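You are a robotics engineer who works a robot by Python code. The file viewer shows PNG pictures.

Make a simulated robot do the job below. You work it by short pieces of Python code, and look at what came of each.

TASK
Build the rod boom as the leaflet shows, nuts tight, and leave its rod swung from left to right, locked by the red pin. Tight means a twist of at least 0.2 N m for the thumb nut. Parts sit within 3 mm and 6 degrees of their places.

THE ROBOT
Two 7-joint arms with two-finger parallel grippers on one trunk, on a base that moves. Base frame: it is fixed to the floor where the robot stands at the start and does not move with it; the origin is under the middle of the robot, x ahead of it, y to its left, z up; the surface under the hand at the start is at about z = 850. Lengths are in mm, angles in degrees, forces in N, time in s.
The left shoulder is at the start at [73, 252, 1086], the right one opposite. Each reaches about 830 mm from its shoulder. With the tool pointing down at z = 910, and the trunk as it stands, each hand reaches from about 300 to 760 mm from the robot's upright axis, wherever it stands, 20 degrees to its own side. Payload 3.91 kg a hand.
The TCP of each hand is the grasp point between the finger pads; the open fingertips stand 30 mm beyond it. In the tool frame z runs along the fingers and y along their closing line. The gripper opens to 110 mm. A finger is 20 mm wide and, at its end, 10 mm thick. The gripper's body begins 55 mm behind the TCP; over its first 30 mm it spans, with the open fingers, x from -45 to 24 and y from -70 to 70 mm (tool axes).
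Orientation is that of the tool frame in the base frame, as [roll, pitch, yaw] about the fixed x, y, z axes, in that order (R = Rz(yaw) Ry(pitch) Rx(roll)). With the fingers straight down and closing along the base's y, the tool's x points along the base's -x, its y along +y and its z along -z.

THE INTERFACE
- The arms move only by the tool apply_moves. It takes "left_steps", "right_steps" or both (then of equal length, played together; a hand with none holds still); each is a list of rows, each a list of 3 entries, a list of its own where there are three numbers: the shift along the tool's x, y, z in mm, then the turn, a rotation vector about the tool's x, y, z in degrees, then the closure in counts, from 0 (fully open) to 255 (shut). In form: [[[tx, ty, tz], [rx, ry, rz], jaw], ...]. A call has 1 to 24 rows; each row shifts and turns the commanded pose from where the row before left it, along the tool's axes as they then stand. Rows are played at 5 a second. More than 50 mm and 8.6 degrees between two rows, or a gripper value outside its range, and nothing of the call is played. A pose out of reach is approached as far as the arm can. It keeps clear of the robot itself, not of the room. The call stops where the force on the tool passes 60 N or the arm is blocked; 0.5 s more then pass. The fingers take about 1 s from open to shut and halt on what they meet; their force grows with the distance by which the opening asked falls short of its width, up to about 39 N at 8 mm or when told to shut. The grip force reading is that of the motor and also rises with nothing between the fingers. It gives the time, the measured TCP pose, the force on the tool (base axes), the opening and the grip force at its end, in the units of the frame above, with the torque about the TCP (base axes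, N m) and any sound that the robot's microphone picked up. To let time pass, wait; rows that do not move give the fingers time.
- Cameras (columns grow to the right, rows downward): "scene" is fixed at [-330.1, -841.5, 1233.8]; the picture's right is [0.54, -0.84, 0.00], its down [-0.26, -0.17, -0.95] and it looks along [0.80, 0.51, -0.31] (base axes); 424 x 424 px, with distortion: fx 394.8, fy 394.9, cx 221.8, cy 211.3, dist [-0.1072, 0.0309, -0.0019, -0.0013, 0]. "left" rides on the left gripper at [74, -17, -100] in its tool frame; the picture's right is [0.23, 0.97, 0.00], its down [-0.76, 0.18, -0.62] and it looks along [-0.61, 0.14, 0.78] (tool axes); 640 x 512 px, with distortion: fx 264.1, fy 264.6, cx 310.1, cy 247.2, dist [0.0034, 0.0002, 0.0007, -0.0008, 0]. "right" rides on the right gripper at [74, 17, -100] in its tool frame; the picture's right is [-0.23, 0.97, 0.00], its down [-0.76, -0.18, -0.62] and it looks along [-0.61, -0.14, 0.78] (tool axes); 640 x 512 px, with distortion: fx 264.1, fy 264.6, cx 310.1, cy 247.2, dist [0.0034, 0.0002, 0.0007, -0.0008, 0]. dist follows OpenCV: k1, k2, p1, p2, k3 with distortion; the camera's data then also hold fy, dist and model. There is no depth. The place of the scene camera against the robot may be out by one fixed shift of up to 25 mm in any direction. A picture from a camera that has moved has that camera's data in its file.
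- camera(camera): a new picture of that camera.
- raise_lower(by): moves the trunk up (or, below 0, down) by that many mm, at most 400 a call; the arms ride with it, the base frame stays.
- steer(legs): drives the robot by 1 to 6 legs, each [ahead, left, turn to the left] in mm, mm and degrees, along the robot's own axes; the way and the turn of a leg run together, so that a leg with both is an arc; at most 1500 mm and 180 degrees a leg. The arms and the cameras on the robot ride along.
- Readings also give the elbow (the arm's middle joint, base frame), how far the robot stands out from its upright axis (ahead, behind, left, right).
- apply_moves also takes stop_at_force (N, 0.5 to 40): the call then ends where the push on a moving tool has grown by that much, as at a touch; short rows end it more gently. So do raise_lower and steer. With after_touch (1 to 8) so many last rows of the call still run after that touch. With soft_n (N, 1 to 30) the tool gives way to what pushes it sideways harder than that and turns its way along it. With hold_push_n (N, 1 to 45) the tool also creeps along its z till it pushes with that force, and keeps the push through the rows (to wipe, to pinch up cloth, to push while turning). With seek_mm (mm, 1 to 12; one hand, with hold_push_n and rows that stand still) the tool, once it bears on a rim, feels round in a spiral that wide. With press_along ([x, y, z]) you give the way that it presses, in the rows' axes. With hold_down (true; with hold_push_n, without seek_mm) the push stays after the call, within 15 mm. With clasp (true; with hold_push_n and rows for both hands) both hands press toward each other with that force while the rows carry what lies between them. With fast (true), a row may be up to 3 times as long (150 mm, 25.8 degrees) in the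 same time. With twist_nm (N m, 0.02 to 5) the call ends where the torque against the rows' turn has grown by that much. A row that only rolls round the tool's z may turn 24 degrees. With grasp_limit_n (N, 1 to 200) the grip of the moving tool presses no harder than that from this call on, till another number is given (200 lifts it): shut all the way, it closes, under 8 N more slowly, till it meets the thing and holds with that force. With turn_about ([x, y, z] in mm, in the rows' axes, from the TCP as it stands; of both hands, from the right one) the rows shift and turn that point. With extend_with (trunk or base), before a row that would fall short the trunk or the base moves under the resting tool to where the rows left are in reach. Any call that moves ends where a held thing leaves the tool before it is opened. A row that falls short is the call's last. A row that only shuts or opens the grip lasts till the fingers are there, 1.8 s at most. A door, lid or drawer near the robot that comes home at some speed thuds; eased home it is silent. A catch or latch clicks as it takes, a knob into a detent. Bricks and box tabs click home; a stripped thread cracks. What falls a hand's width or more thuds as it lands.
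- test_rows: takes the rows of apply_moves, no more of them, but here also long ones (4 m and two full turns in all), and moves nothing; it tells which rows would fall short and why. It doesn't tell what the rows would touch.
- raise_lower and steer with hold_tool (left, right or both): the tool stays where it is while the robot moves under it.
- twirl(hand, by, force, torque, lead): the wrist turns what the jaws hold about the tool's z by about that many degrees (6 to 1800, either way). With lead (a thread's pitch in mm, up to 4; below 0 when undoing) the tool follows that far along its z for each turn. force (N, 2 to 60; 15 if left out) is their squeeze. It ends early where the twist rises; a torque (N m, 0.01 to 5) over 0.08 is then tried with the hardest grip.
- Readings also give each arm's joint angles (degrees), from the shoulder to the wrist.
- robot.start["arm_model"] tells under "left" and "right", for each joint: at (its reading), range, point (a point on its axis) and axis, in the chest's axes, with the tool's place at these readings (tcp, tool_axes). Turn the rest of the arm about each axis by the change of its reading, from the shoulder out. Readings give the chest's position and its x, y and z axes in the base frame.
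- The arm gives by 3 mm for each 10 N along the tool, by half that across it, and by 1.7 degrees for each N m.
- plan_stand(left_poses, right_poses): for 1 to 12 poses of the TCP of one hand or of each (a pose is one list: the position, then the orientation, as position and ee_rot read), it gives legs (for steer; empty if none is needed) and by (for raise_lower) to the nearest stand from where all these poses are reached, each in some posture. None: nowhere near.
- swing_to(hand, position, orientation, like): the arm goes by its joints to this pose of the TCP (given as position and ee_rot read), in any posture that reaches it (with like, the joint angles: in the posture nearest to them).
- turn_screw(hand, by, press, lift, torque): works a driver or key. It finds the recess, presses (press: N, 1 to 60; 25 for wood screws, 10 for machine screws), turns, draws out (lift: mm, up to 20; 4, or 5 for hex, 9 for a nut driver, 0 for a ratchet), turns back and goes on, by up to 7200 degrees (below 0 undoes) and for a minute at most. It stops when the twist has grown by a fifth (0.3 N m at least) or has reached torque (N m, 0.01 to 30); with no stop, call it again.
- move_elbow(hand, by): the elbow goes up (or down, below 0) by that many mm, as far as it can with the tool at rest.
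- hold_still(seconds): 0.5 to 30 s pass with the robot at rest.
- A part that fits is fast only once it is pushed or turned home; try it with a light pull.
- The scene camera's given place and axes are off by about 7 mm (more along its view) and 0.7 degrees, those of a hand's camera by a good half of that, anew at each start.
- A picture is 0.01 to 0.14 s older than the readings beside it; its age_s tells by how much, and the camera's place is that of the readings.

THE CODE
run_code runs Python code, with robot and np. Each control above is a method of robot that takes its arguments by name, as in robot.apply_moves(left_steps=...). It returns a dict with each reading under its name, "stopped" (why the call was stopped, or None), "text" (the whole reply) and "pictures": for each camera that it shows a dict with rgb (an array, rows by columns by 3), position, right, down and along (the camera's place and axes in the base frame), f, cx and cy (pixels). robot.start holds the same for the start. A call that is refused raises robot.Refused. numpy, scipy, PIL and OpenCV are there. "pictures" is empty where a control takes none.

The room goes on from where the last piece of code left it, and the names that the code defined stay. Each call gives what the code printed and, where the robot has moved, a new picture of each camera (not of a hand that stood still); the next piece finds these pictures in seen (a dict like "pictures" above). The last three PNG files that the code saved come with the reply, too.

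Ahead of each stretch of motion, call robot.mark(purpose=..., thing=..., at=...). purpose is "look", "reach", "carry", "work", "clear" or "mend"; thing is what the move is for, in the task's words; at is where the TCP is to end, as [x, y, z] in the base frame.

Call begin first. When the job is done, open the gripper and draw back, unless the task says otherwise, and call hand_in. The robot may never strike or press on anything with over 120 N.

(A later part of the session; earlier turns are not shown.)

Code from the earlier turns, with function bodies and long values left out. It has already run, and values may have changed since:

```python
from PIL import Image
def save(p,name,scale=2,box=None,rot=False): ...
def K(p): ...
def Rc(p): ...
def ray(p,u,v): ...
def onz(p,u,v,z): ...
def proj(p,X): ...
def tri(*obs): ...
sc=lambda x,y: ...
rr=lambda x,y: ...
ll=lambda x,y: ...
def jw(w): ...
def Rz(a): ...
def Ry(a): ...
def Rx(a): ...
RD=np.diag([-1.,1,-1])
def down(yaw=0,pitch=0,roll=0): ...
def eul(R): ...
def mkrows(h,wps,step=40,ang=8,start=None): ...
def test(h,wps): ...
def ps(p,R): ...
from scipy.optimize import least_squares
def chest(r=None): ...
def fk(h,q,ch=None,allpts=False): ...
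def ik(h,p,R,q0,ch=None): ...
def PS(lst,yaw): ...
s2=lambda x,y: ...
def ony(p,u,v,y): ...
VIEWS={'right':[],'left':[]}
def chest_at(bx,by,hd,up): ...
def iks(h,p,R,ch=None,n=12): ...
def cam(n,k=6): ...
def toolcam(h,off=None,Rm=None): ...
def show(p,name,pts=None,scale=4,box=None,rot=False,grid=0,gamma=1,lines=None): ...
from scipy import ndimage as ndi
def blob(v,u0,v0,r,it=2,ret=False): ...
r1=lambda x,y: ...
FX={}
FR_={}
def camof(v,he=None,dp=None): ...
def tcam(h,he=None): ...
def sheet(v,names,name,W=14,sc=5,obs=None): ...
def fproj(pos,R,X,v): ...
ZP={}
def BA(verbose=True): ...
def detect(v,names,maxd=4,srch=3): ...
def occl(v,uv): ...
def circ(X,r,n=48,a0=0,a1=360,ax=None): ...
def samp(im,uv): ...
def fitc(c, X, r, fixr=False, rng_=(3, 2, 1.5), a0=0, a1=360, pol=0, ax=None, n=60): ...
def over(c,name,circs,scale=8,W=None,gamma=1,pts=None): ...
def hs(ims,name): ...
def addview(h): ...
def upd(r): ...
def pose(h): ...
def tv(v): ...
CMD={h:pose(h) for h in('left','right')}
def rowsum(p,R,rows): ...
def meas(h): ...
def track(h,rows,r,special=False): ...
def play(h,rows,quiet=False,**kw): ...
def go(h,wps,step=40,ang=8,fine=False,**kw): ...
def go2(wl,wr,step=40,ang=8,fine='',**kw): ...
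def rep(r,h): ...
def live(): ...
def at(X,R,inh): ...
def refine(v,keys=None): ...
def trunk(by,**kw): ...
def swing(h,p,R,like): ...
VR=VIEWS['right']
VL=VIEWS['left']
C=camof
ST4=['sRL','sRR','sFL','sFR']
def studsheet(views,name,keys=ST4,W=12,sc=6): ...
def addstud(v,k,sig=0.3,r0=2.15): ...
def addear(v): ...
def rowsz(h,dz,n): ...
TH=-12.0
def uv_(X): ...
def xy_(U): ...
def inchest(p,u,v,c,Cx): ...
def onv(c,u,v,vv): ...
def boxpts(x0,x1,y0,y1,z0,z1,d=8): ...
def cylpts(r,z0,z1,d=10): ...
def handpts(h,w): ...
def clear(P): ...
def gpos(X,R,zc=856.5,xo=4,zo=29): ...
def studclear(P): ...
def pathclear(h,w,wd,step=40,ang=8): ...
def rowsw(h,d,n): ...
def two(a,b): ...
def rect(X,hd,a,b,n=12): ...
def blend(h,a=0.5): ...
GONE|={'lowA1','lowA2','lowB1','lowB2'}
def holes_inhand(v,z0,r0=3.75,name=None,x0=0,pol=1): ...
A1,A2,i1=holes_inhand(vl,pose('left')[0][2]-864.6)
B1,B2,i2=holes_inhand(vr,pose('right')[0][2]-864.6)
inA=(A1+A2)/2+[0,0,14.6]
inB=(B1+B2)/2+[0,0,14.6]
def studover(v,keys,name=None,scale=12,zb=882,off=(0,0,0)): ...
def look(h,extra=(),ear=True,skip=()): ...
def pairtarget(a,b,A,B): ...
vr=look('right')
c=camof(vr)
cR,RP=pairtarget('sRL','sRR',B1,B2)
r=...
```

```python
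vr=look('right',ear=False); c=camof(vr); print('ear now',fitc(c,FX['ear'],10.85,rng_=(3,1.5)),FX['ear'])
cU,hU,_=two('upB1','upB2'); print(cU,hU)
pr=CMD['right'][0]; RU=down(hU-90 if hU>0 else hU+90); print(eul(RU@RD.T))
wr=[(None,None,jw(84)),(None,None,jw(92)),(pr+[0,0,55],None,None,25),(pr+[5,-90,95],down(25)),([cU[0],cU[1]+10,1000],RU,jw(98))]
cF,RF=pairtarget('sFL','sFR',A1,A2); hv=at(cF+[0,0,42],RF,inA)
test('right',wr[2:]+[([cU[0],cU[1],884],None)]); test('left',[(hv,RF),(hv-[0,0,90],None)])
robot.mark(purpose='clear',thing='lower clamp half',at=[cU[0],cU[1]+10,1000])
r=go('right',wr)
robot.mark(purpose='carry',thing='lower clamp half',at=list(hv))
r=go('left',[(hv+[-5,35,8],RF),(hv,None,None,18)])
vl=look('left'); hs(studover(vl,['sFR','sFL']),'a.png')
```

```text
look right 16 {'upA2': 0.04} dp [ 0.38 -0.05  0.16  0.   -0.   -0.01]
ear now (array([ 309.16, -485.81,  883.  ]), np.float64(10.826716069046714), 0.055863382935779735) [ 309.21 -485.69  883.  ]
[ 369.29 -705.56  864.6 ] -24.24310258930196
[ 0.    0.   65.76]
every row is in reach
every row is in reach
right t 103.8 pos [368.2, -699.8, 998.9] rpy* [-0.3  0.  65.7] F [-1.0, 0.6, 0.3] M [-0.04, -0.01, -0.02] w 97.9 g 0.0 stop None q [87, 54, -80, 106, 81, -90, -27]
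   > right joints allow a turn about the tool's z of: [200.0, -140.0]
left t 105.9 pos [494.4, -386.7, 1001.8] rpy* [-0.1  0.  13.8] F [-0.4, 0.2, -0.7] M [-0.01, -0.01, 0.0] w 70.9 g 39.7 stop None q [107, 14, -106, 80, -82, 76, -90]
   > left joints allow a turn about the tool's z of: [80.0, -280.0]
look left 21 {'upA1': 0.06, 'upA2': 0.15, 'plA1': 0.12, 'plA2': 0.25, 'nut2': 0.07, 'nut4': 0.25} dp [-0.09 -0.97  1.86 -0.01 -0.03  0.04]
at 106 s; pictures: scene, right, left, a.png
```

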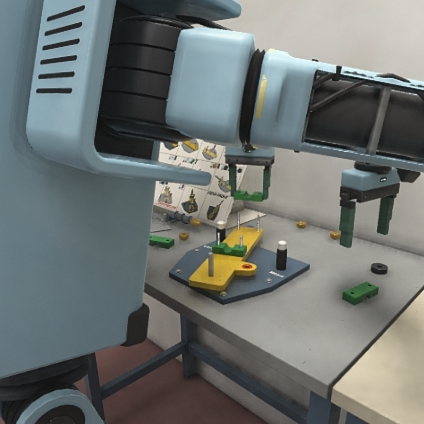

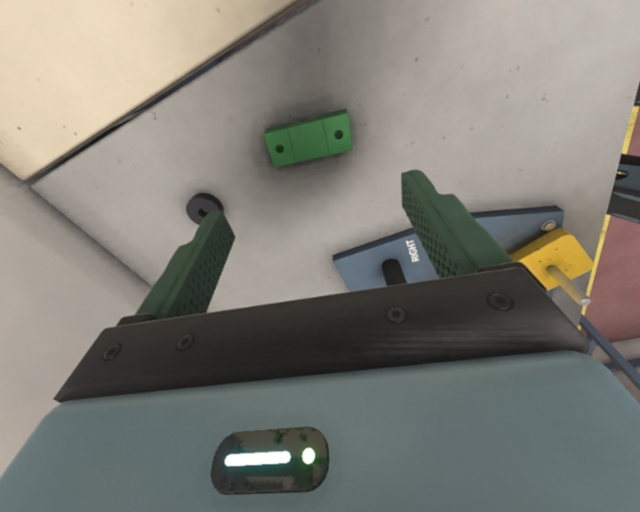

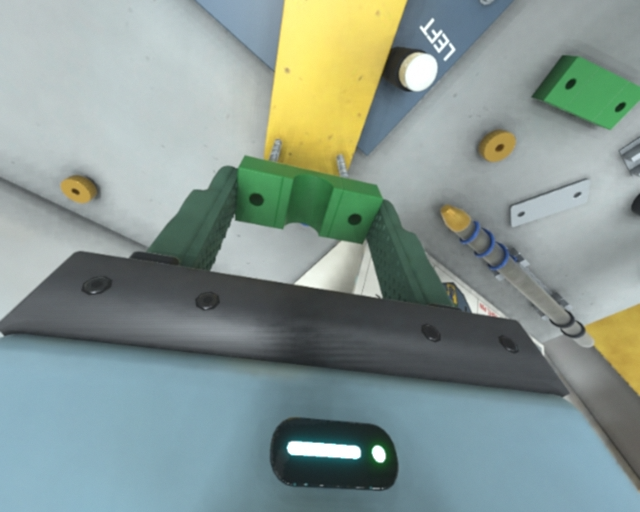

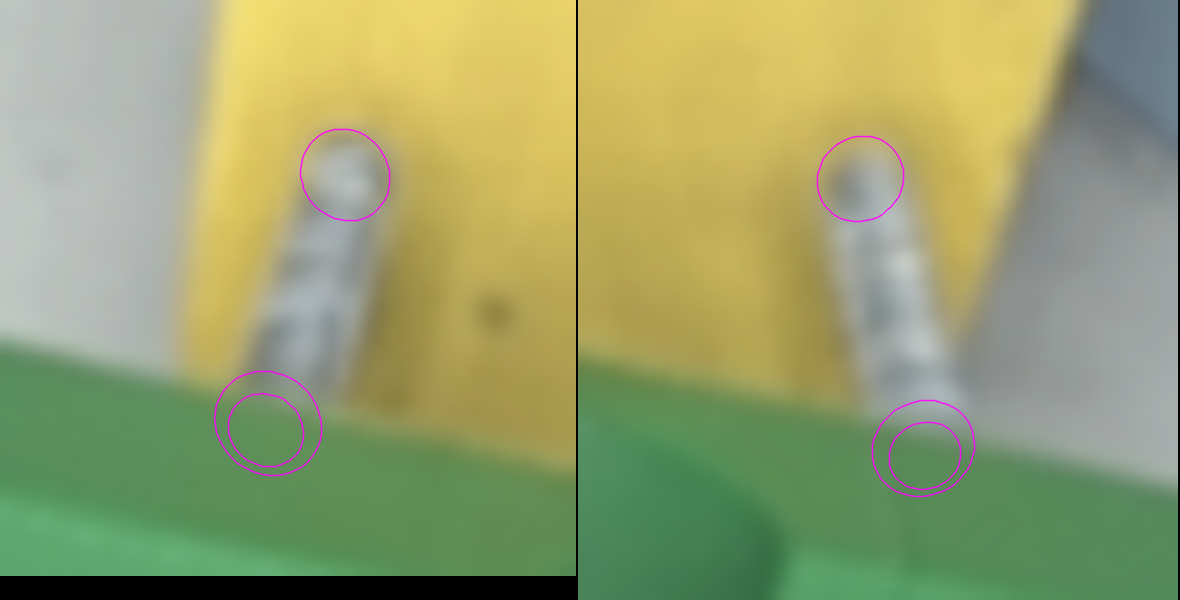

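```python
e_=np.array([-np.sin(np.radians(13.05)),np.cos(np.radians(13.05)),0]); FX['sFR']=FX['sFL']-52*e_; print(FX['sFL'],FX['sFR'])
FX['capL']=np.array([*FX['postL'][:2],920.7]); FX['capR']=np.array([*FX['postR'][:2],920.7]); FR_['capL']=FR_['capR']=9; ZP['capL']=ZP['capR']=(920.7,0.6)
for v,k in((vl,'capL'),(VL[17],'capL'),(VL[12],'capR'),(VR[14],'capR'),(VR[15],'capR'),(VR[16],'capR')):
    X,r_,e=fitc(camof(v),FX[k],9,rng_=(2.5,1.5)); print(k,X,r_,e)
    if v is vl or v is VL[12]: v['obs'][k]=tuple(proj(camof(v),X))
cF,RF=pairtarget('sFL','sFR',A1,A2)
r=go('left',[(at(cF+[0,0,6],RF,inA),RF,None,12)],fine=True)
vl=look('left'); c=camof(vl); print([c['TR'].T@(FX[k]-c['Tp']) for k in('sFR','sFL')],A1,A2)
hs(studover(vl,['sFR','sFL'],scale=10,zb=883),'a.png')
```

```text
[ 490.15 -359.89  927.17] [ 501.89 -410.55  927.17]
capL [ 416.88 -352.81  920.7 ] 8.96835546330189 0.039634028376391364
capL [ 419.87 -353.56  920.7 ] 9.110179293192571 0.08734165934625057
capR [ 379.78 -530.77  920.7 ] 8.972685510342115 0.08655013027375591
capR [ 379.52 -530.59  920.7 ] 8.954549381217635 0.07469942993874598
capR [ 379.52 -530.5   920.7 ] 8.948587164298713 0.10925921133705221
capR [ 379.79 -531.13  920.7 ] 9.14161328913475 0.134469132737732
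left t 107.1 pos [496.8, -384.6, 968.0] rpy* [ 0.1 -0.4 13.3] F [-0.4, 0.3, -0.1] M [-0.02, 0.01, 0.01] w 70.9 g 39.0 stop None q [104, 13, -109, 78, -84, 73, -91]
   > left joints allow a turn about the tool's z of: [80.0, -280.0]
look left 22 {'upA2': 0.08, 'plA1': 0.1, 'plA2': 0.09, 'nut2': 0.14, 'nut4': 0.03, 'capL': 0.1} dp [-0.61  0.22  0.14  0.    0.02  0.02]
[array([  1.99, -26.79,  40.84]), array([ 1.66, 25.21, 40.88])] [  0.25 -25.82  19.97] [ 0.18 26.18 19.97]
at 107 s; pictures: scene, left, a.png
```

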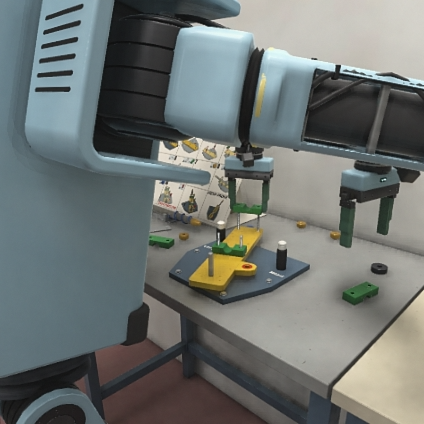

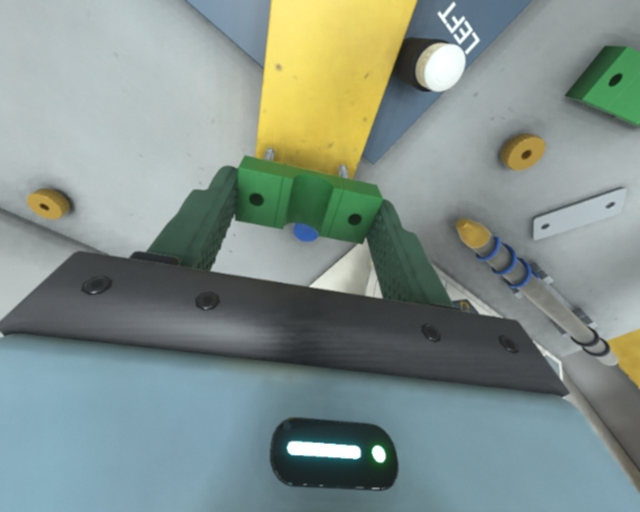

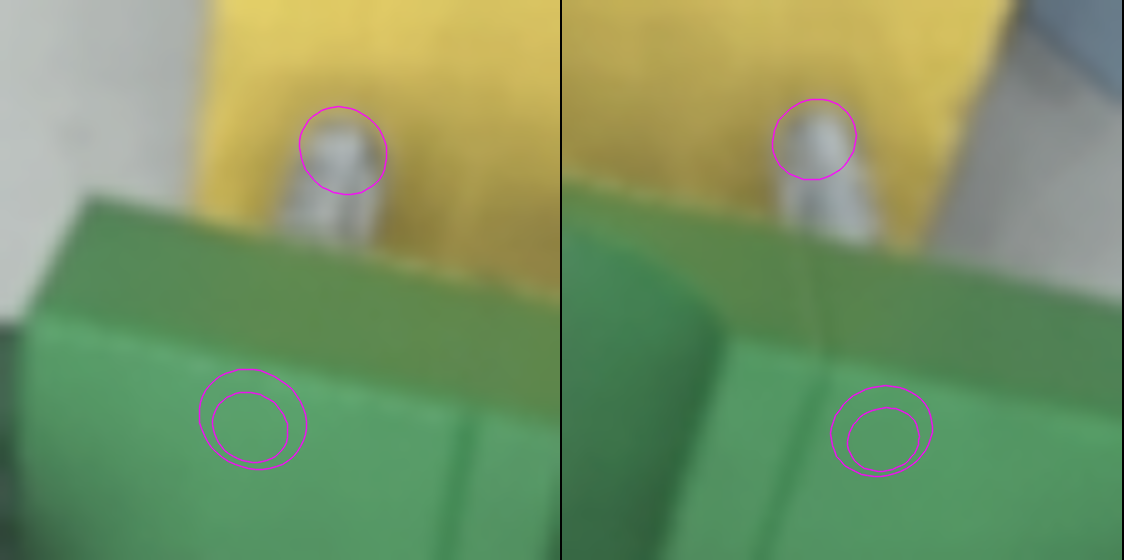

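```python
for v in VL: 
    if 'obs' in v: v['obs'].pop('sFL',None)
cF=np.array([496.6,-384.8,927.3]); FX['sFL']=cF+26*e_; FX['sFR']=cF-26*e_
cF,RF=pairtarget('sFL','sFR',A1,A2)
robot.mark(purpose='carry',thing='lower clamp half',at=list(at([*cF[:2],883],RF,inA)))
r=go('left',[(at(cF+[0,0,2],RF,inA),RF,None,4),(at(cF-[0,0,6],RF,inA),None,None,3),(at([*cF[:2],879],RF,inA),None,None,5)],fine=True,stop_at_force=8)
print('bottom z',r['left_position'][2]-inA[2])
```

```text
left t 110.7 pos [497.2, -384.2, 918.9] rpy* [ 0.   0.1 13. ] F [0.3, -0.3, 0.9] M [0.01, 0.08, 0.03] w 70.9 g 38.9 stop stopped in row 14 (left hand): the force on the tool changed by as much as was asked; the commanded pose now lies on the row's line, as far along as the tool got q [99, 11, -110, 74, -87, 69, -93]
   > left joints allow a turn about the tool's z of: [70.0, -270.0]
   > stopped in row 14 (left hand): the force on the tool changed by as much as was asked; the commanded pose now lies on the row's line, as far along as the tool got
bottom z 884.3251735282514
at 111 s; pictures: scene, left
```

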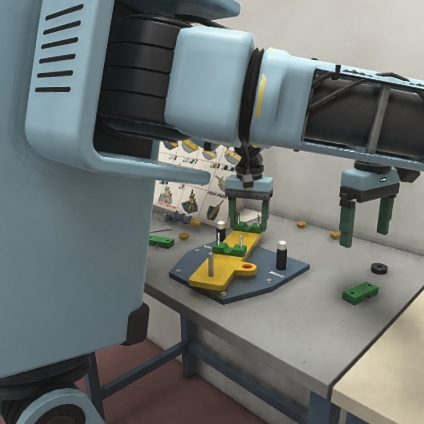

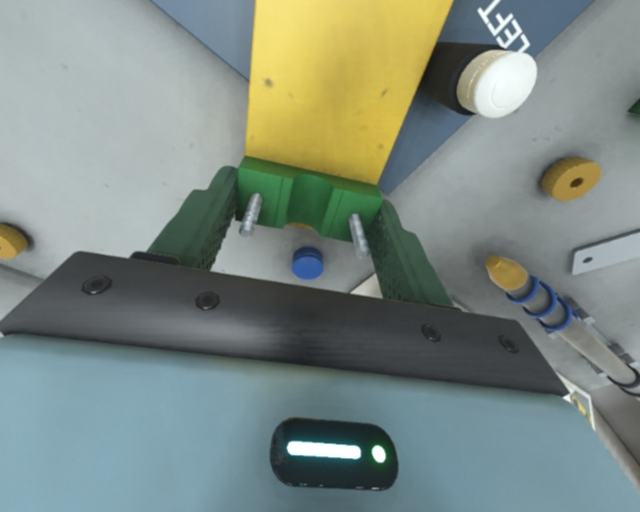

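```python
vl=look('left',ear=False)
show(VL[2],'a.png',None,5,(260,110,550,215),grid=10); show(VL[6],'b.png',None,4,(195,215,580,310),grid=10); show(VL[18],'c.png',None,4,(195,195,595,285),grid=10);
```

```text
look left 23 {'plA1': 0.13, 'nut2': 0.1, 'capL': 0.1} dp [-0.05 -0.94 -0.23 -0.   -0.02 -0.04]
at 111 s; pictures: a.png, b.png, c.png
```

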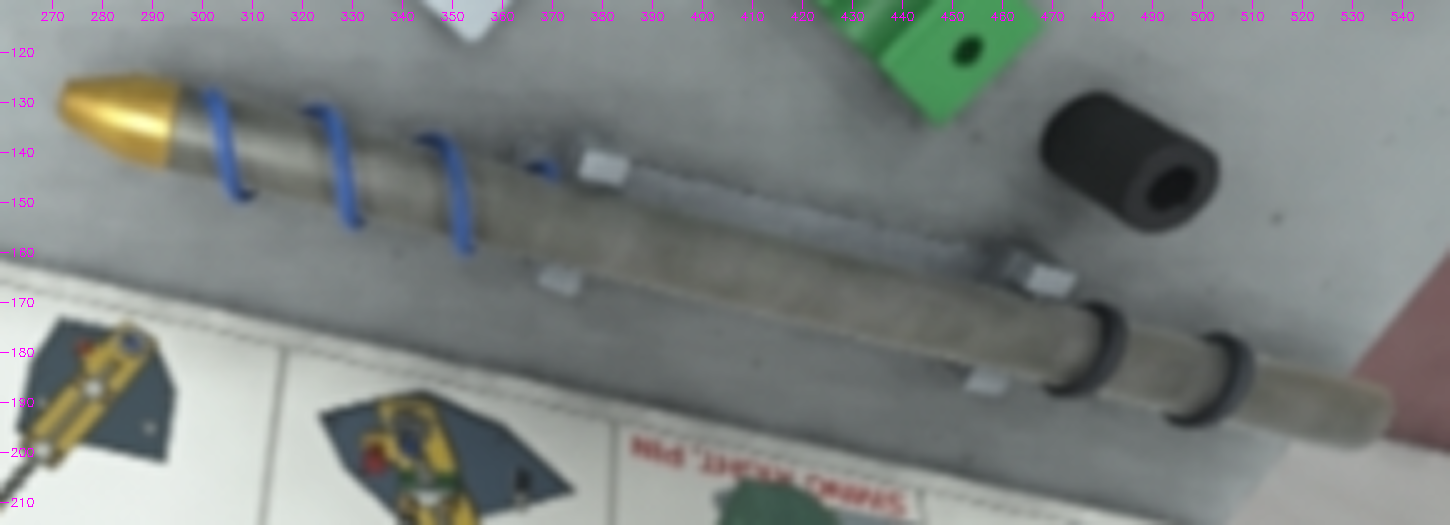

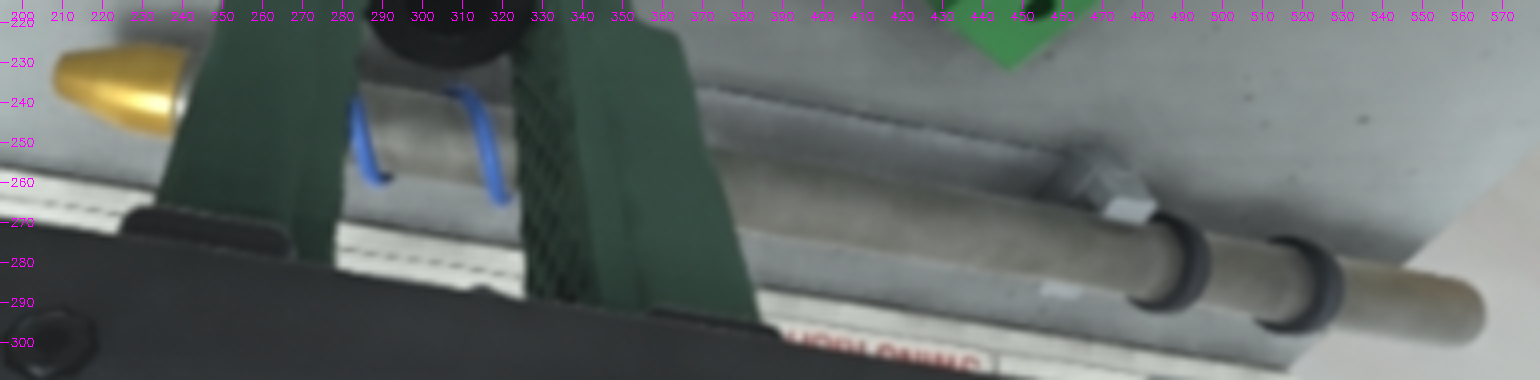

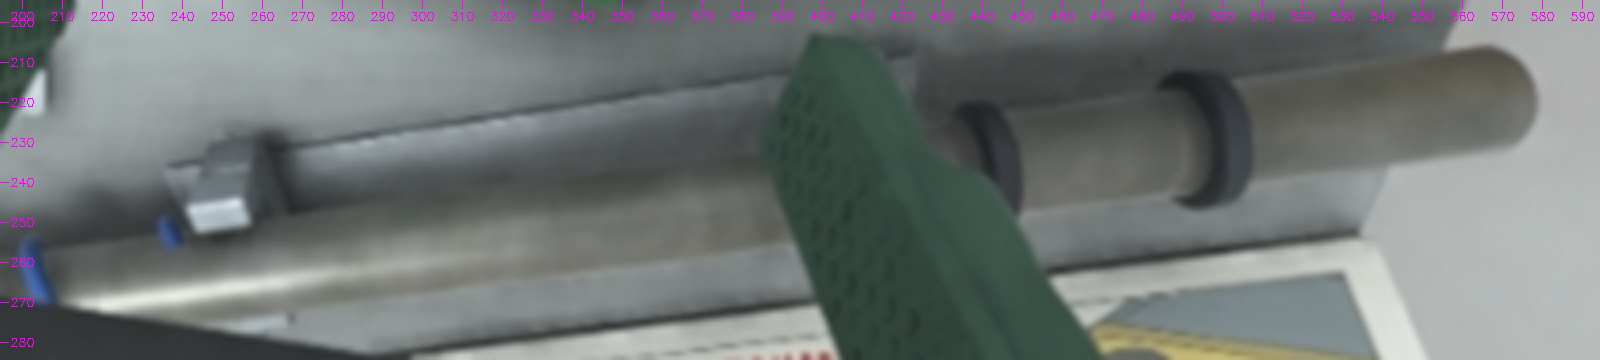

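```python
K1=tri((C(VL[2]),476.5,179.5),(C(VL[6]),486,280),(C(VL[0]),*ll(385,505)[1:])); K2=tri((C(VL[2]),501.5,185.5),(C(VL[6]),519.5,285.5),(C(VL[18]),496,229.5),(C(VL[0]),*ll(313,473)[1:]))
TP=tri((C(VL[2]),271.8,130.5),(C(VL[6]),208.3,233.5),(C(VL[0]),*ll(1060,823)[1:]),(C(VL[23]),489,261))
print(K1,K2,TP); K1,K2,TP=K1[0],K2[0],TP[0]
ax=(TP-K2)/np.linalg.norm(TP-K2); print(ax,np.linalg.norm(K1-K2),np.linalg.norm(TP-K2))
def rodlines(c,M,ax,L=(-60,-21,-16,16,21,290),RR=(10,14,14,14,14,10)):
    f=np.cross([0,0,1],ax); f/=np.linalg.norm(f); A=np.array([f,np.cross(ax,f),ax]).T
    return [proj(c,circ(M+ax*s,r,ax=A)) for s,r in zip(L,RR)]
M=(K1+K2)/2; print(M,uv_(M),uv_(TP))
ims=[show(VL[2],None,None,4,(200,110,585,215),lines=rodlines(C(VL[2]),M,ax)),show(VL[6],None,None,4,(195,215,580,310),lines=rodlines(C(VL[6]),M,ax)),show(VL[18],None,None,4,(205,195,590,285),lines=rodlines(C(VL[18]),M,ax))]
Image.fromarray(np.vstack(ims)).save('a.png')
s1=tri((C(VL[2]),380.5,143),(C(VL[18]),249,248),(C(VL[0]),*ll(686,692)[1:])); s2_=tri((C(VL[2]),469.5,165.5),(C(VL[6]),476.5,266),(C(VL[0]),*ll(409,558)[1:]))
print('supports',s1,(s1[0]-M)@ax,s2_,(s2_[0]-M)@ax)
```

```text
(array([547.62,  38.64, 873.88]), array([0.14, 0.66, 0.79])) (array([554.73,  76.71, 875.14]), array([0.49, 1.1 , 0.73, 0.7 ])) (array([ 490.06, -239.8 ,  873.62]), array([0.84, 0.05, 1.15, 0.59]))
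[-0.2  -0.98 -0.  ] 38.75401870921578 323.0606079828838
[551.18  57.68 874.51] [527.14 171.01 874.51] [ 529.21 -132.67  873.62]
supports (array([ 501.33, -102.7 ,  874.64]), array([0.52, 0.25, 0.64])) 167.10479968905307 (array([527.81,  21.4 , 873.25]), array([0.54, 0.08, 0.49])) 40.22189584253473
at 111 s; pictures: a.png
```

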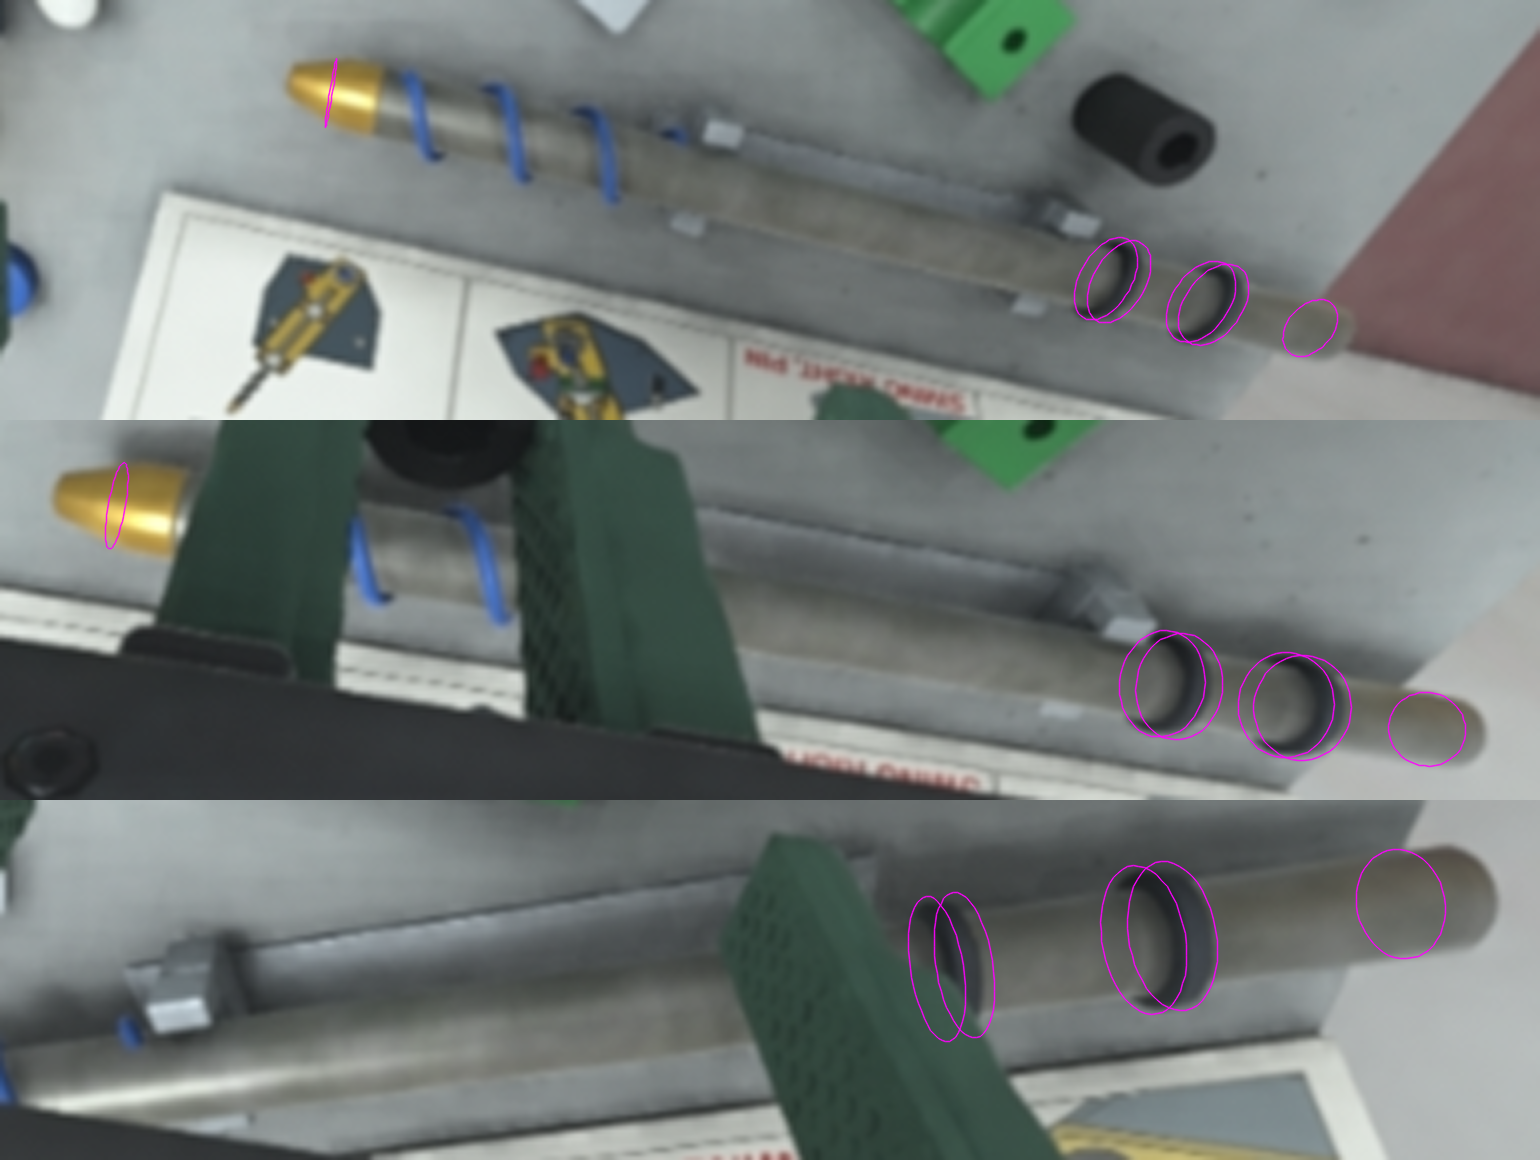

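```python
def rodA(ax):
    f=np.cross([0,0,1],ax); f/=np.linalg.norm(f); return np.array([f,np.cross(ax,f),ax]).T
def silh(c,M,ax,s,r):
    P=M+ax*s; d=c['position']-P; d=d-ax*(d@ax); D=np.linalg.norm(d); d/=D; n=np.cross(ax,d); al=np.arccos(r/D)
    return [P+r*(d*np.cos(al)+sg*n*np.sin(al)) for sg in(-1,1)],n
def rodedges(v,M,ax,ss,r=10):
    c=camof(v); im=v['rgb'].astype(np.float32); out=[]
    for s in ss:
        Ps,n=silh(c,M,ax,s,r); uv=proj(c,Ps)
        if not all(6<q[0]<634 and 6<q[1]<320 and not occl(v,q) for q in uv): continue
        tg=proj(c,Ps[0]+ax)-uv[0]; tg/=np.linalg.norm(tg); nn=np.array([-tg[1],tg[0]])
        for i in(0,1):
            t=np.arange(-3,3.01,.125); pts=uv[i]+t[:,None]*nn
            g=np.linalg.norm(np.mean([samp(im,pts+.5*nn+k*tg)-samp(im,pts-.5*nn+k*tg) for k in(-2,-1,0,1,2)],0),axis=1); j=g.argmax()
            if 0<j<len(t)-1 and g[j]>6: out.append((c,s,i,pts[j],nn))
    return out
ax[2]=0; ax/=np.linalg.norm(ax)
vs=[VL[i] for i in(0,2,3,4,5,6,7,18,19,21,22)]
for it in range(2):
    E=[e for v in vs for e in rodedges(v,M,ax,[-55,-45,-35,0,55,70,85,100,115,130,145,270])]
    def par(x): A=rodA(ax); a2=ax+A[:,0]*x[2]/100+A[:,1]*x[3]/100; return M+A[:,0]*x[0]+A[:,1]*x[1],a2/np.linalg.norm(a2)
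    def f(x):
        m,a=par(x); return np.array([(proj(c,silh(c,m,a,s,10+x[4])[0][i])-p)@nn for c,s,i,p,nn in E])
    s=least_squares(f,np.zeros(5),loss='cauchy',f_scale=0.4); M,ax=par(s.x); print(len(E),s.x,np.median(np.abs(s.fun)),M,ax*100)
A=rodA(ax)
for i in(2,3,4,5,6,18,19):
    v=VL[i]; c=camof(v); im=v['rgb'].astype(np.float32).mean(2); d=c['position']-M; side=np.sign(d@ax); out=[]
    a0=np.degrees(np.arctan2(d@A[:,1],d@A[:,0]))
    for s0 in(-19,18.5):
        for rr_,sg in((13.6,-side),(10,side)):
            S_=np.arange(s0+sg*2-3,s0+sg*2+3,0.1)
            def I(s): uv=proj(c,circ(M+ax*s,rr_,9,a0-25,a0+25,A)); return ndi.map_coordinates(im,[uv[:,1],uv[:,0]],order=1).mean()
            uv=proj(c,M+ax*s0)
            if occl(v,uv) or not 5<uv[0]<635: out.append(None); continue
            g=[sg*(I(s+.4)-I(s-.4)) for s in S_]; out.append(round(float(S_[np.argmax(g)]),1))
    print(i,round(d@ax),out)
```

```text
149 [ 0.27 -0.97 -0.04 -0.87 -0.27] 0.3733957876061389 [551.44  57.62 873.55] [-20.06 -97.96  -0.87]
146 [-0.06  0.07 -0.01  0.13 -0.25] 0.41643347439207956 [551.38  57.63 873.62] [-20.07 -97.96  -0.75]
2 273 [-20.9, -15.9, 17.8, 23.0]
3 66 [-20.8, -15.8, 17.4, 23.2]
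4 60 [None, None, 18.0, 23.0]
5 242 [-20.7, -16.2, 17.5, 22.2]
6 242 [-20.3, -15.2, 17.9, 22.8]
18 94 [-21.0, -16.2, None, None]
19 96 [-20.5, -15.6, 18.1, 23.1]
at 111 s; pictures: none, as the robot has not moved
```

```python
M=M+ax*1.0; ax[2]=0; ax/=np.linalg.norm(ax); M[2]=873.6; SG=107
G=M+ax*SG; hRod=np.degrees(np.arctan2(ax[1],ax[0])); RG=down(hRod+180); print(G,hRod)
g=G+[0,0,21]; pl=CMD['left'][0]
w=[(None,None,jw(84)),(None,None,jw(90)),(pl+[0,0,50],None,None,25),([490,-280,995],down(35),jw(70)),(g+[-12,-15,75],RG,jw(46)),(g+[0,0,40],None,None,20)]
pathclear('left',w+[(g,None)],60); test('left',w[2:]+[(g,None)])
robot.mark(purpose='reach',thing='rod',at=list(g))
r=go('left',w)
vl=look('left',ear=False); c=camof(vl)
show(c,'a.png',None,3,(100,0,540,300),lines=[proj(c,[silh(c,M,ax,s,10)[0][i] for s in(60,200)]) for i in(0,1)]+[proj(c,circ(G,10,ax=rodA(ax)))]);
```

```text
[529.71 -48.17 873.6 ] -101.57813983551524
min wall/leaflet/table/studs/tip z [155.24  24.2   39.6    4.   864.6 ]
every row is in reach
left t 114.4 pos [531.4, -47.0, 935.1] rpy* [ 0.3  0.  78.3] F [0.4, 0.2, -0.4] M [-0.01, 0.01, 0.02] w 45.7 g 0.1 stop None q [106, 57, -117, 92, -88, 67, -56]
   > left joints allow a turn about the tool's z of: [110.0, -230.0]
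look left 24 {'plA2': 0.04, 'plB2': 0.04, 'nut1': 0.07} dp [-0.16  0.19 -0.05  0.   -0.   -0.  ]
at 114 s; pictures: scene, left, a.png
```

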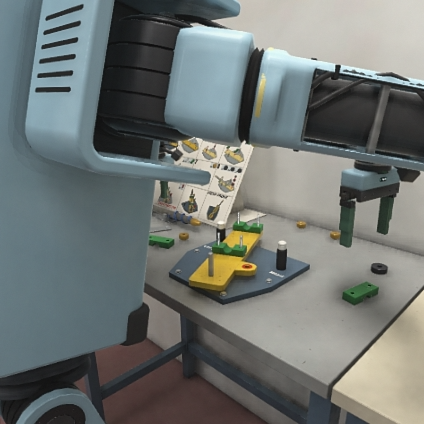

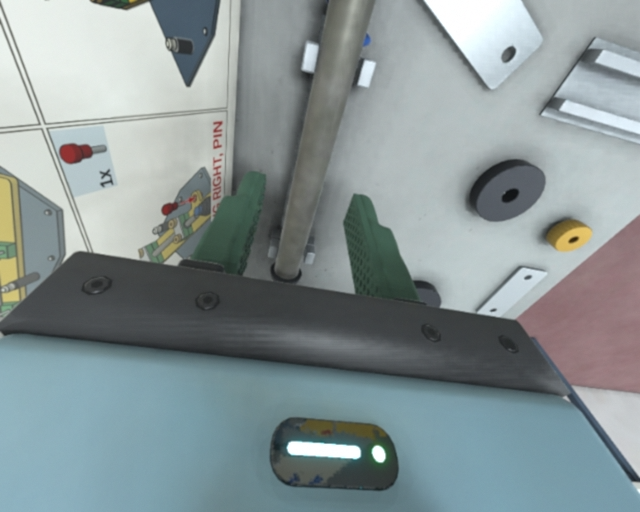

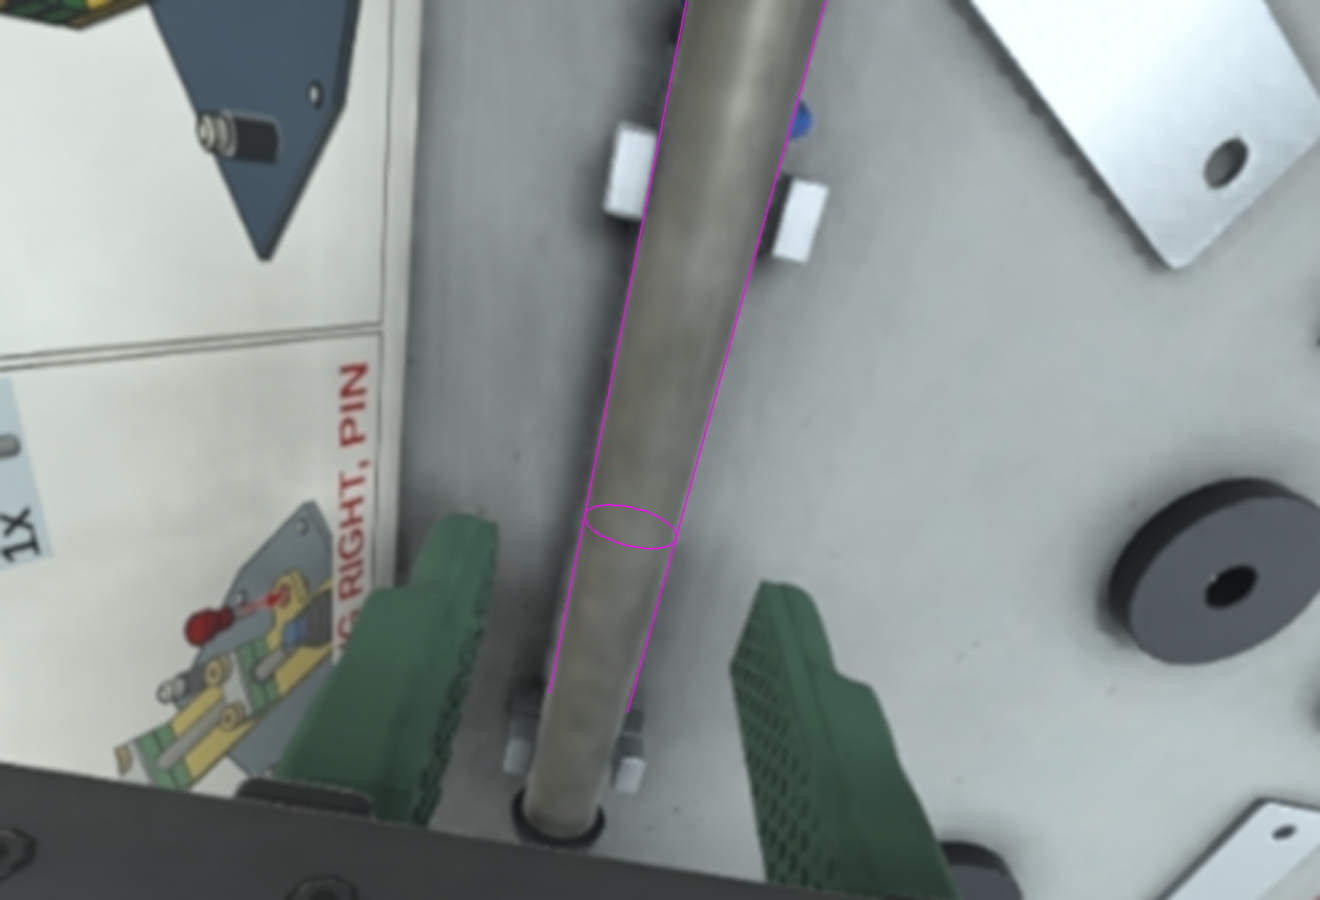

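```python
c=camof(vl)
for k,(u,v_) in{'supA':(366.5,73.2),'supB':(310.3,57)}.items():
    FX[k]=onz(c,u,v_,874); FR_[k]=3.5; vl['obs'][k]=(u,v_,0.5); ZP[k]=(874,1.0)
VL[2]['obs']['supA']=(380.5,143,0.5); VL[18]['obs']['supA']=(249,248,0.6)
r=go('left',[(g+[0,0,12],RG,jw(40),14),(g,None,None,6),(None,None,jw(8))],fine=True)
vl=look('left',ear=False,skip=('supA','supB')); c=camof(vl); print([proj(c,FX[k]) for k in('supA','supB')])
show(c,'a.png',[proj(c,FX[k]) for k in('supA','supB')],4,(230,0,430,300),grid=10,lines=[proj(c,[silh(c,M,ax,s,10)[0][i] for s in(60,200)]) for i in(0,1)]);
```

```text
left t 116.3 pos [529.0, -48.8, 893.3] rpy* [-0.  -0.1 78.6] F [-1.0, -0.5, 0.4] M [-0.02, 0.0, -0.01] w 19.4 g 39.4 stop None q [101, 56, -117, 90, -90, 62, -55]
   > left joints allow a turn about the tool's z of: [110.0, -220.0]
look left 25 {} dp None
[array([380.63,  88.02]), array([305.82,  66.14])]
at 116 s; pictures: scene, left, a.png
```

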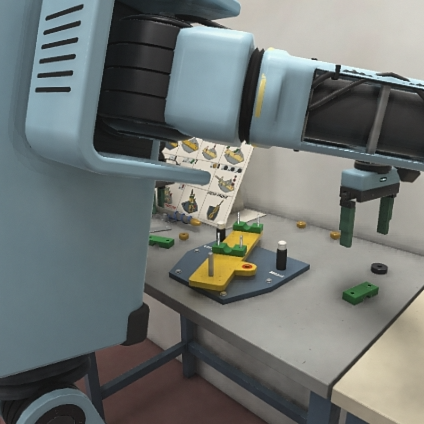

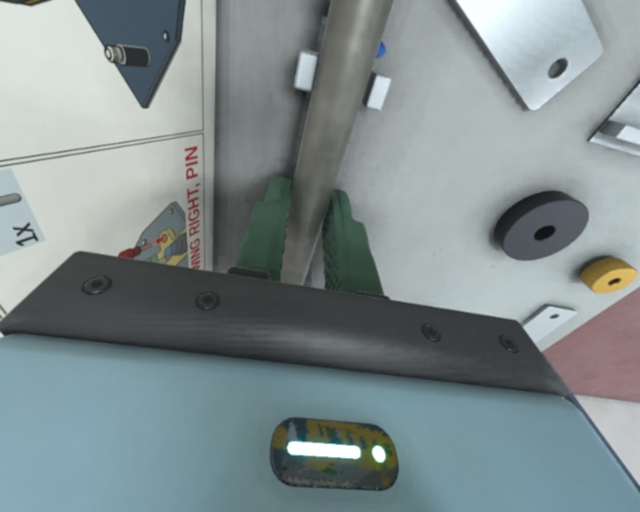

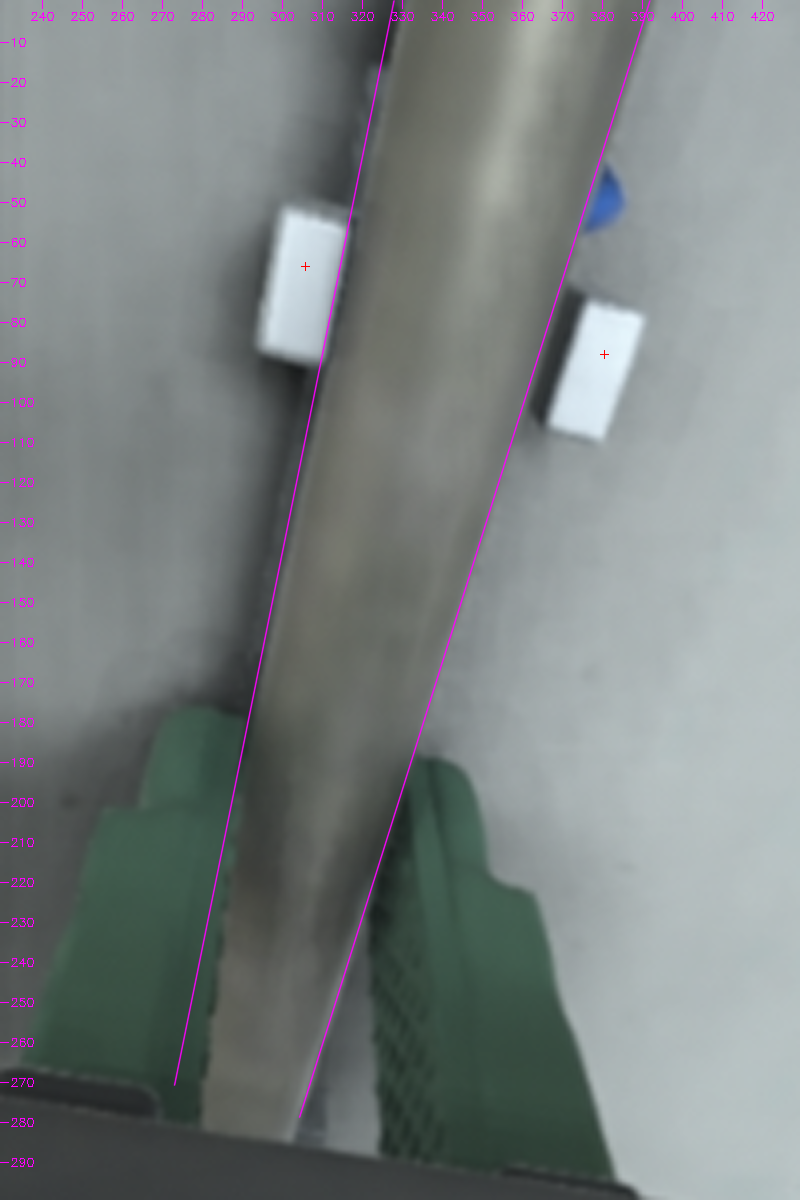

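```python
vl['obs']={'supA':(378.2,92.2,0.5),'supB':(305.3,71.3,0.5)}; BA(False); vl['obs'].update(detect(vl,['plA2','plB2','nut1'])); refine(vl,[k for k in vl['obs'] if k[:3]!='sup']); BA(False)
c=camof(vl); inM=c['TR'].T@(M-c['Tp']); inax=c['TR'].T@ax; print(vl['obs'].keys(),'M in tool',inM,inax*100,c['Tp'],meas('left')[0],CMD['left'][0])
VROD=vl; GONE|={'supA','supB'}
robot.mark(purpose='carry',thing='rod',at=[455,-394,918])
pl=CMD['left'][0]
r=go('left',[(pl+[0,0,6],None,None,3),(pl+[0,0,18],None,None,6)])
v=cam('left'); hs([show(VROD,None,None,4,(260,0,420,300)),show(v,None,None,4,(260,0,420,300))],'a.png')
```

```text
HE L [-4.43  3.03  1.24 -0.28  0.01  0.08] [0.3  0.25 0.37 0.08 0.06 0.05]
HE R [-1.09  1.27  1.22 -0.23 -0.53 -0.35] [0.33 0.28 0.42 0.08 0.05 0.05]
right 15 n 5 med 0.09 dp [ 0.86 -0.59  1.25  0.02 -0.03 -0.09] {}
right 16 n 1 med 0.04 dp [ 0.32 -0.02  0.16  0.   -0.   -0.01] {}
left 24 n 5 med 0.06 dp [-0.22  0.43 -0.23  0.01 -0.    0.01] {}
left 25 n 2 med 0.22 dp [-0.33 -1.26  0.31 -0.01  0.   -0.  ] {}
HE L [-4.43  3.03  1.22 -0.28  0.01  0.08] [0.3  0.25 0.37 0.08 0.06 0.05]
HE R [-1.08  1.27  1.22 -0.22 -0.53 -0.35] [0.32 0.28 0.42 0.08 0.05 0.05]
right 15 n 5 med 0.09 dp [ 0.85 -0.58  1.24  0.02 -0.03 -0.09] {}
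right 16 n 1 med 0.03 dp [ 0.31 -0.02  0.16  0.   -0.   -0.01] {}
left 24 n 5 med 0.09 dp [-0.25  0.4  -0.35  0.02 -0.   -0.02] {}
left 25 n 4 med 0.14 dp [-0.4  -1.43  0.9  -0.02  0.01  0.03] {}
dict_keys(['supA', 'supB', 'plA2', 'nut1']) M in tool [-107.83   -1.     19.76] [100.     0.46  -0.19] [529.02 -48.92 893.16] [529.  -48.8 893.3] [528.34 -48.89 894.  ]
left t 117.4 pos [528.4, -49.9, 912.0] rpy* [-0.2 -0.3 78.5] F [-1.0, 0.4, -3.4] M [0.11, -0.03, 0.01] w 19.5 g 39.3 stop None q [103, 57, -116, 92, -90, 64, -54]
   > left joints allow a turn about the tool's z of: [110.0, -220.0]
at 117 s; pictures: scene, left, a.png
```

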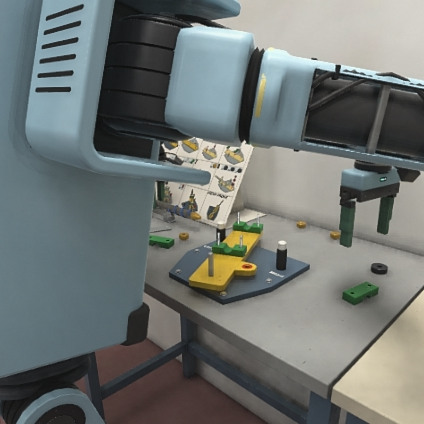

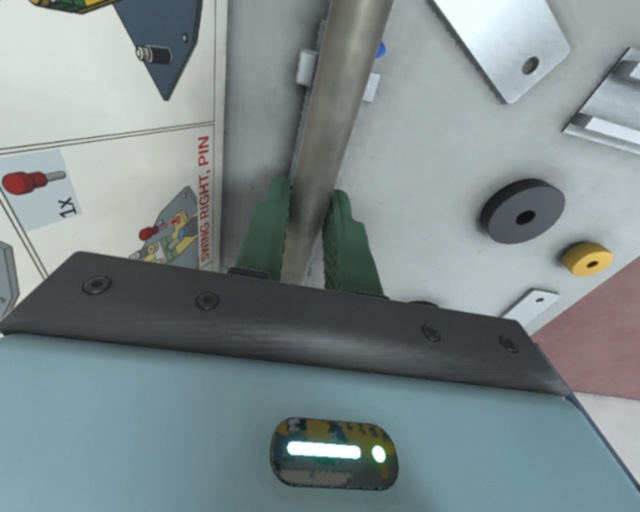

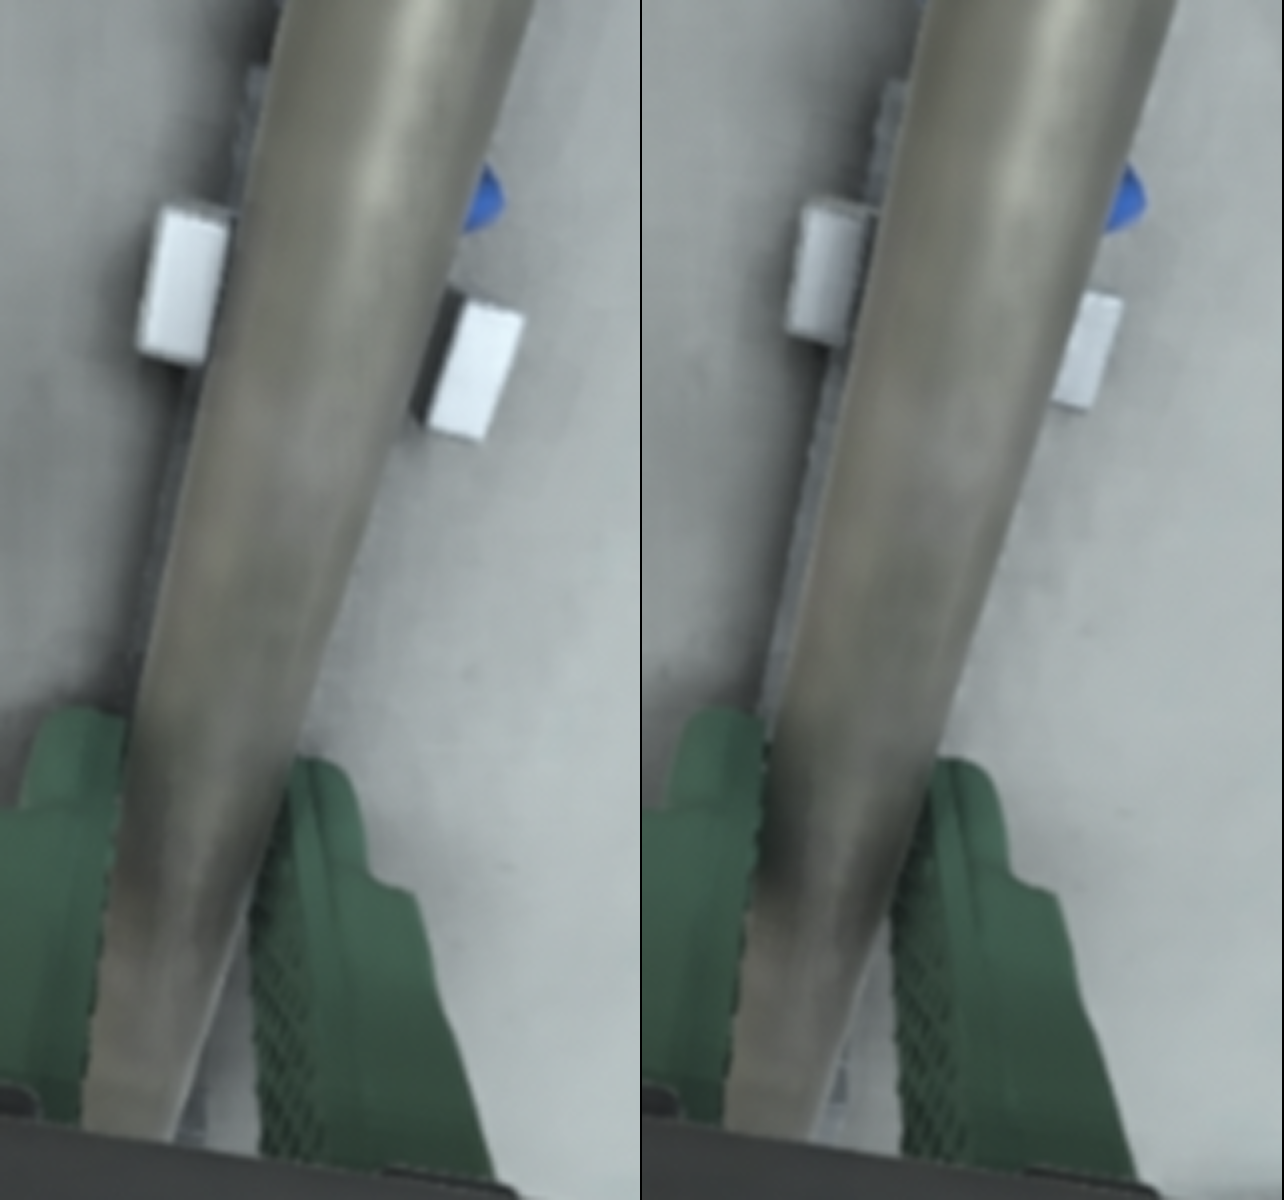

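```python
inM=np.array([-107.8,-0.3,19.8]); inax=np.array([1,0.003,0.])
cR=two('sRL','sRR')[0]; cF=two('sFL','sFR')[0]; hArm=np.degrees(np.arctan2(*(cF-cR)[[1,0]])); print(cR,cF,hArm,np.linalg.norm((cF-cR)[:2]))
RQ=down(hArm+180-0.15); hv=at([cR[0],cR[1],945],RQ,inM); pl=CMD['left'][0]
w=[(pl+[-12,-5,60],None,None,20),([480,-130,992],down(88),None,30),([452,-250,995],down(125),None,30),([450,-350,992],down(175),None,30),(hv+[0,0,18],RQ,None,25),(hv,None,None,9)]
rodp=np.array([inM+inax*s+[0,dy,dz] for s in np.arange(-70,306,8) for dy,dz in((14,0),(-14,0),(0,14),(0,-14))])
p,R=CMD['left']; m=[]
for row in mkrows('left',w,15,3,start=CMD['left']):
    p,R=rowsum(p,R,[row]); P=p+rodp@R.T; m.append([*clear(P),studclear(P).min(),(P@Rz(-TH).T)[:,0].min(),np.linalg.norm(P[:,:2]-CMD['right'][0][:2],axis=1).min()])
print(np.array(m).min(0)); pathclear('left',w,20); test('left',w+[(hv-[0,0,50],None)])
```

```text
[ 350.3  -418.69  927.51] [ 496.6 -384.8  927.3] 13.043330703274203 150.17035671471857
[ 84.63  44.73  42.68  17.   329.06 261.44]
min wall/leaflet/table/studs/tip z [169.05  55.92  71.88  42.   897.  ]
every row is in reach
at 117 s; pictures: scene
```

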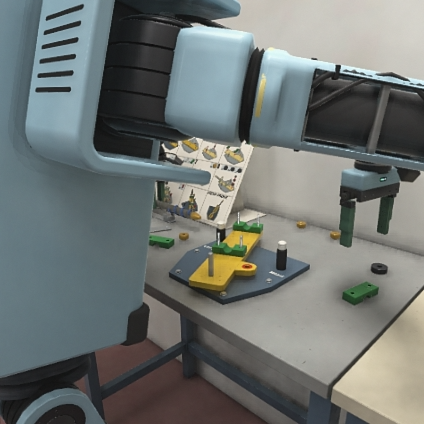

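```python
rows=mkrows('left',w,30,6,start=CMD['left']); print(len(rows))
r=play('left',rows)
vl=look('left',ear=False); c=camof(vl)
print('M now',c['Tp']+c['TR']@inM,'axis',c['TR']@inax*100,cR)
Sn=cam('scene'); show(Sn,'a.png',None,6,(170,170,330,310));
```

```text
28
left t 124.1 pos [456.1, -394.4, 966.6] rpy* [   0.1    0.1 -167.1] F [-0.4, 1.1, -4.2] M [-0.01, 0.14, 0.04] w 19.5 g 38.9 stop None q [105, 12, -110, 86, -85, 71, 97]
   > left joints allow a turn about the tool's z of: [260.0, -90.0]
look left 26 {'upA2': 0.17, 'nut2': 0.08, 'capL': 0.13} dp [ 0.4   0.56 -0.21  0.01  0.01  0.  ]
M now [ 349.15 -419.87  945.49] axis [97.57 21.9   0.23] [ 350.3  -418.69  927.51]
at 124 s; pictures: scene, left, a.png
```

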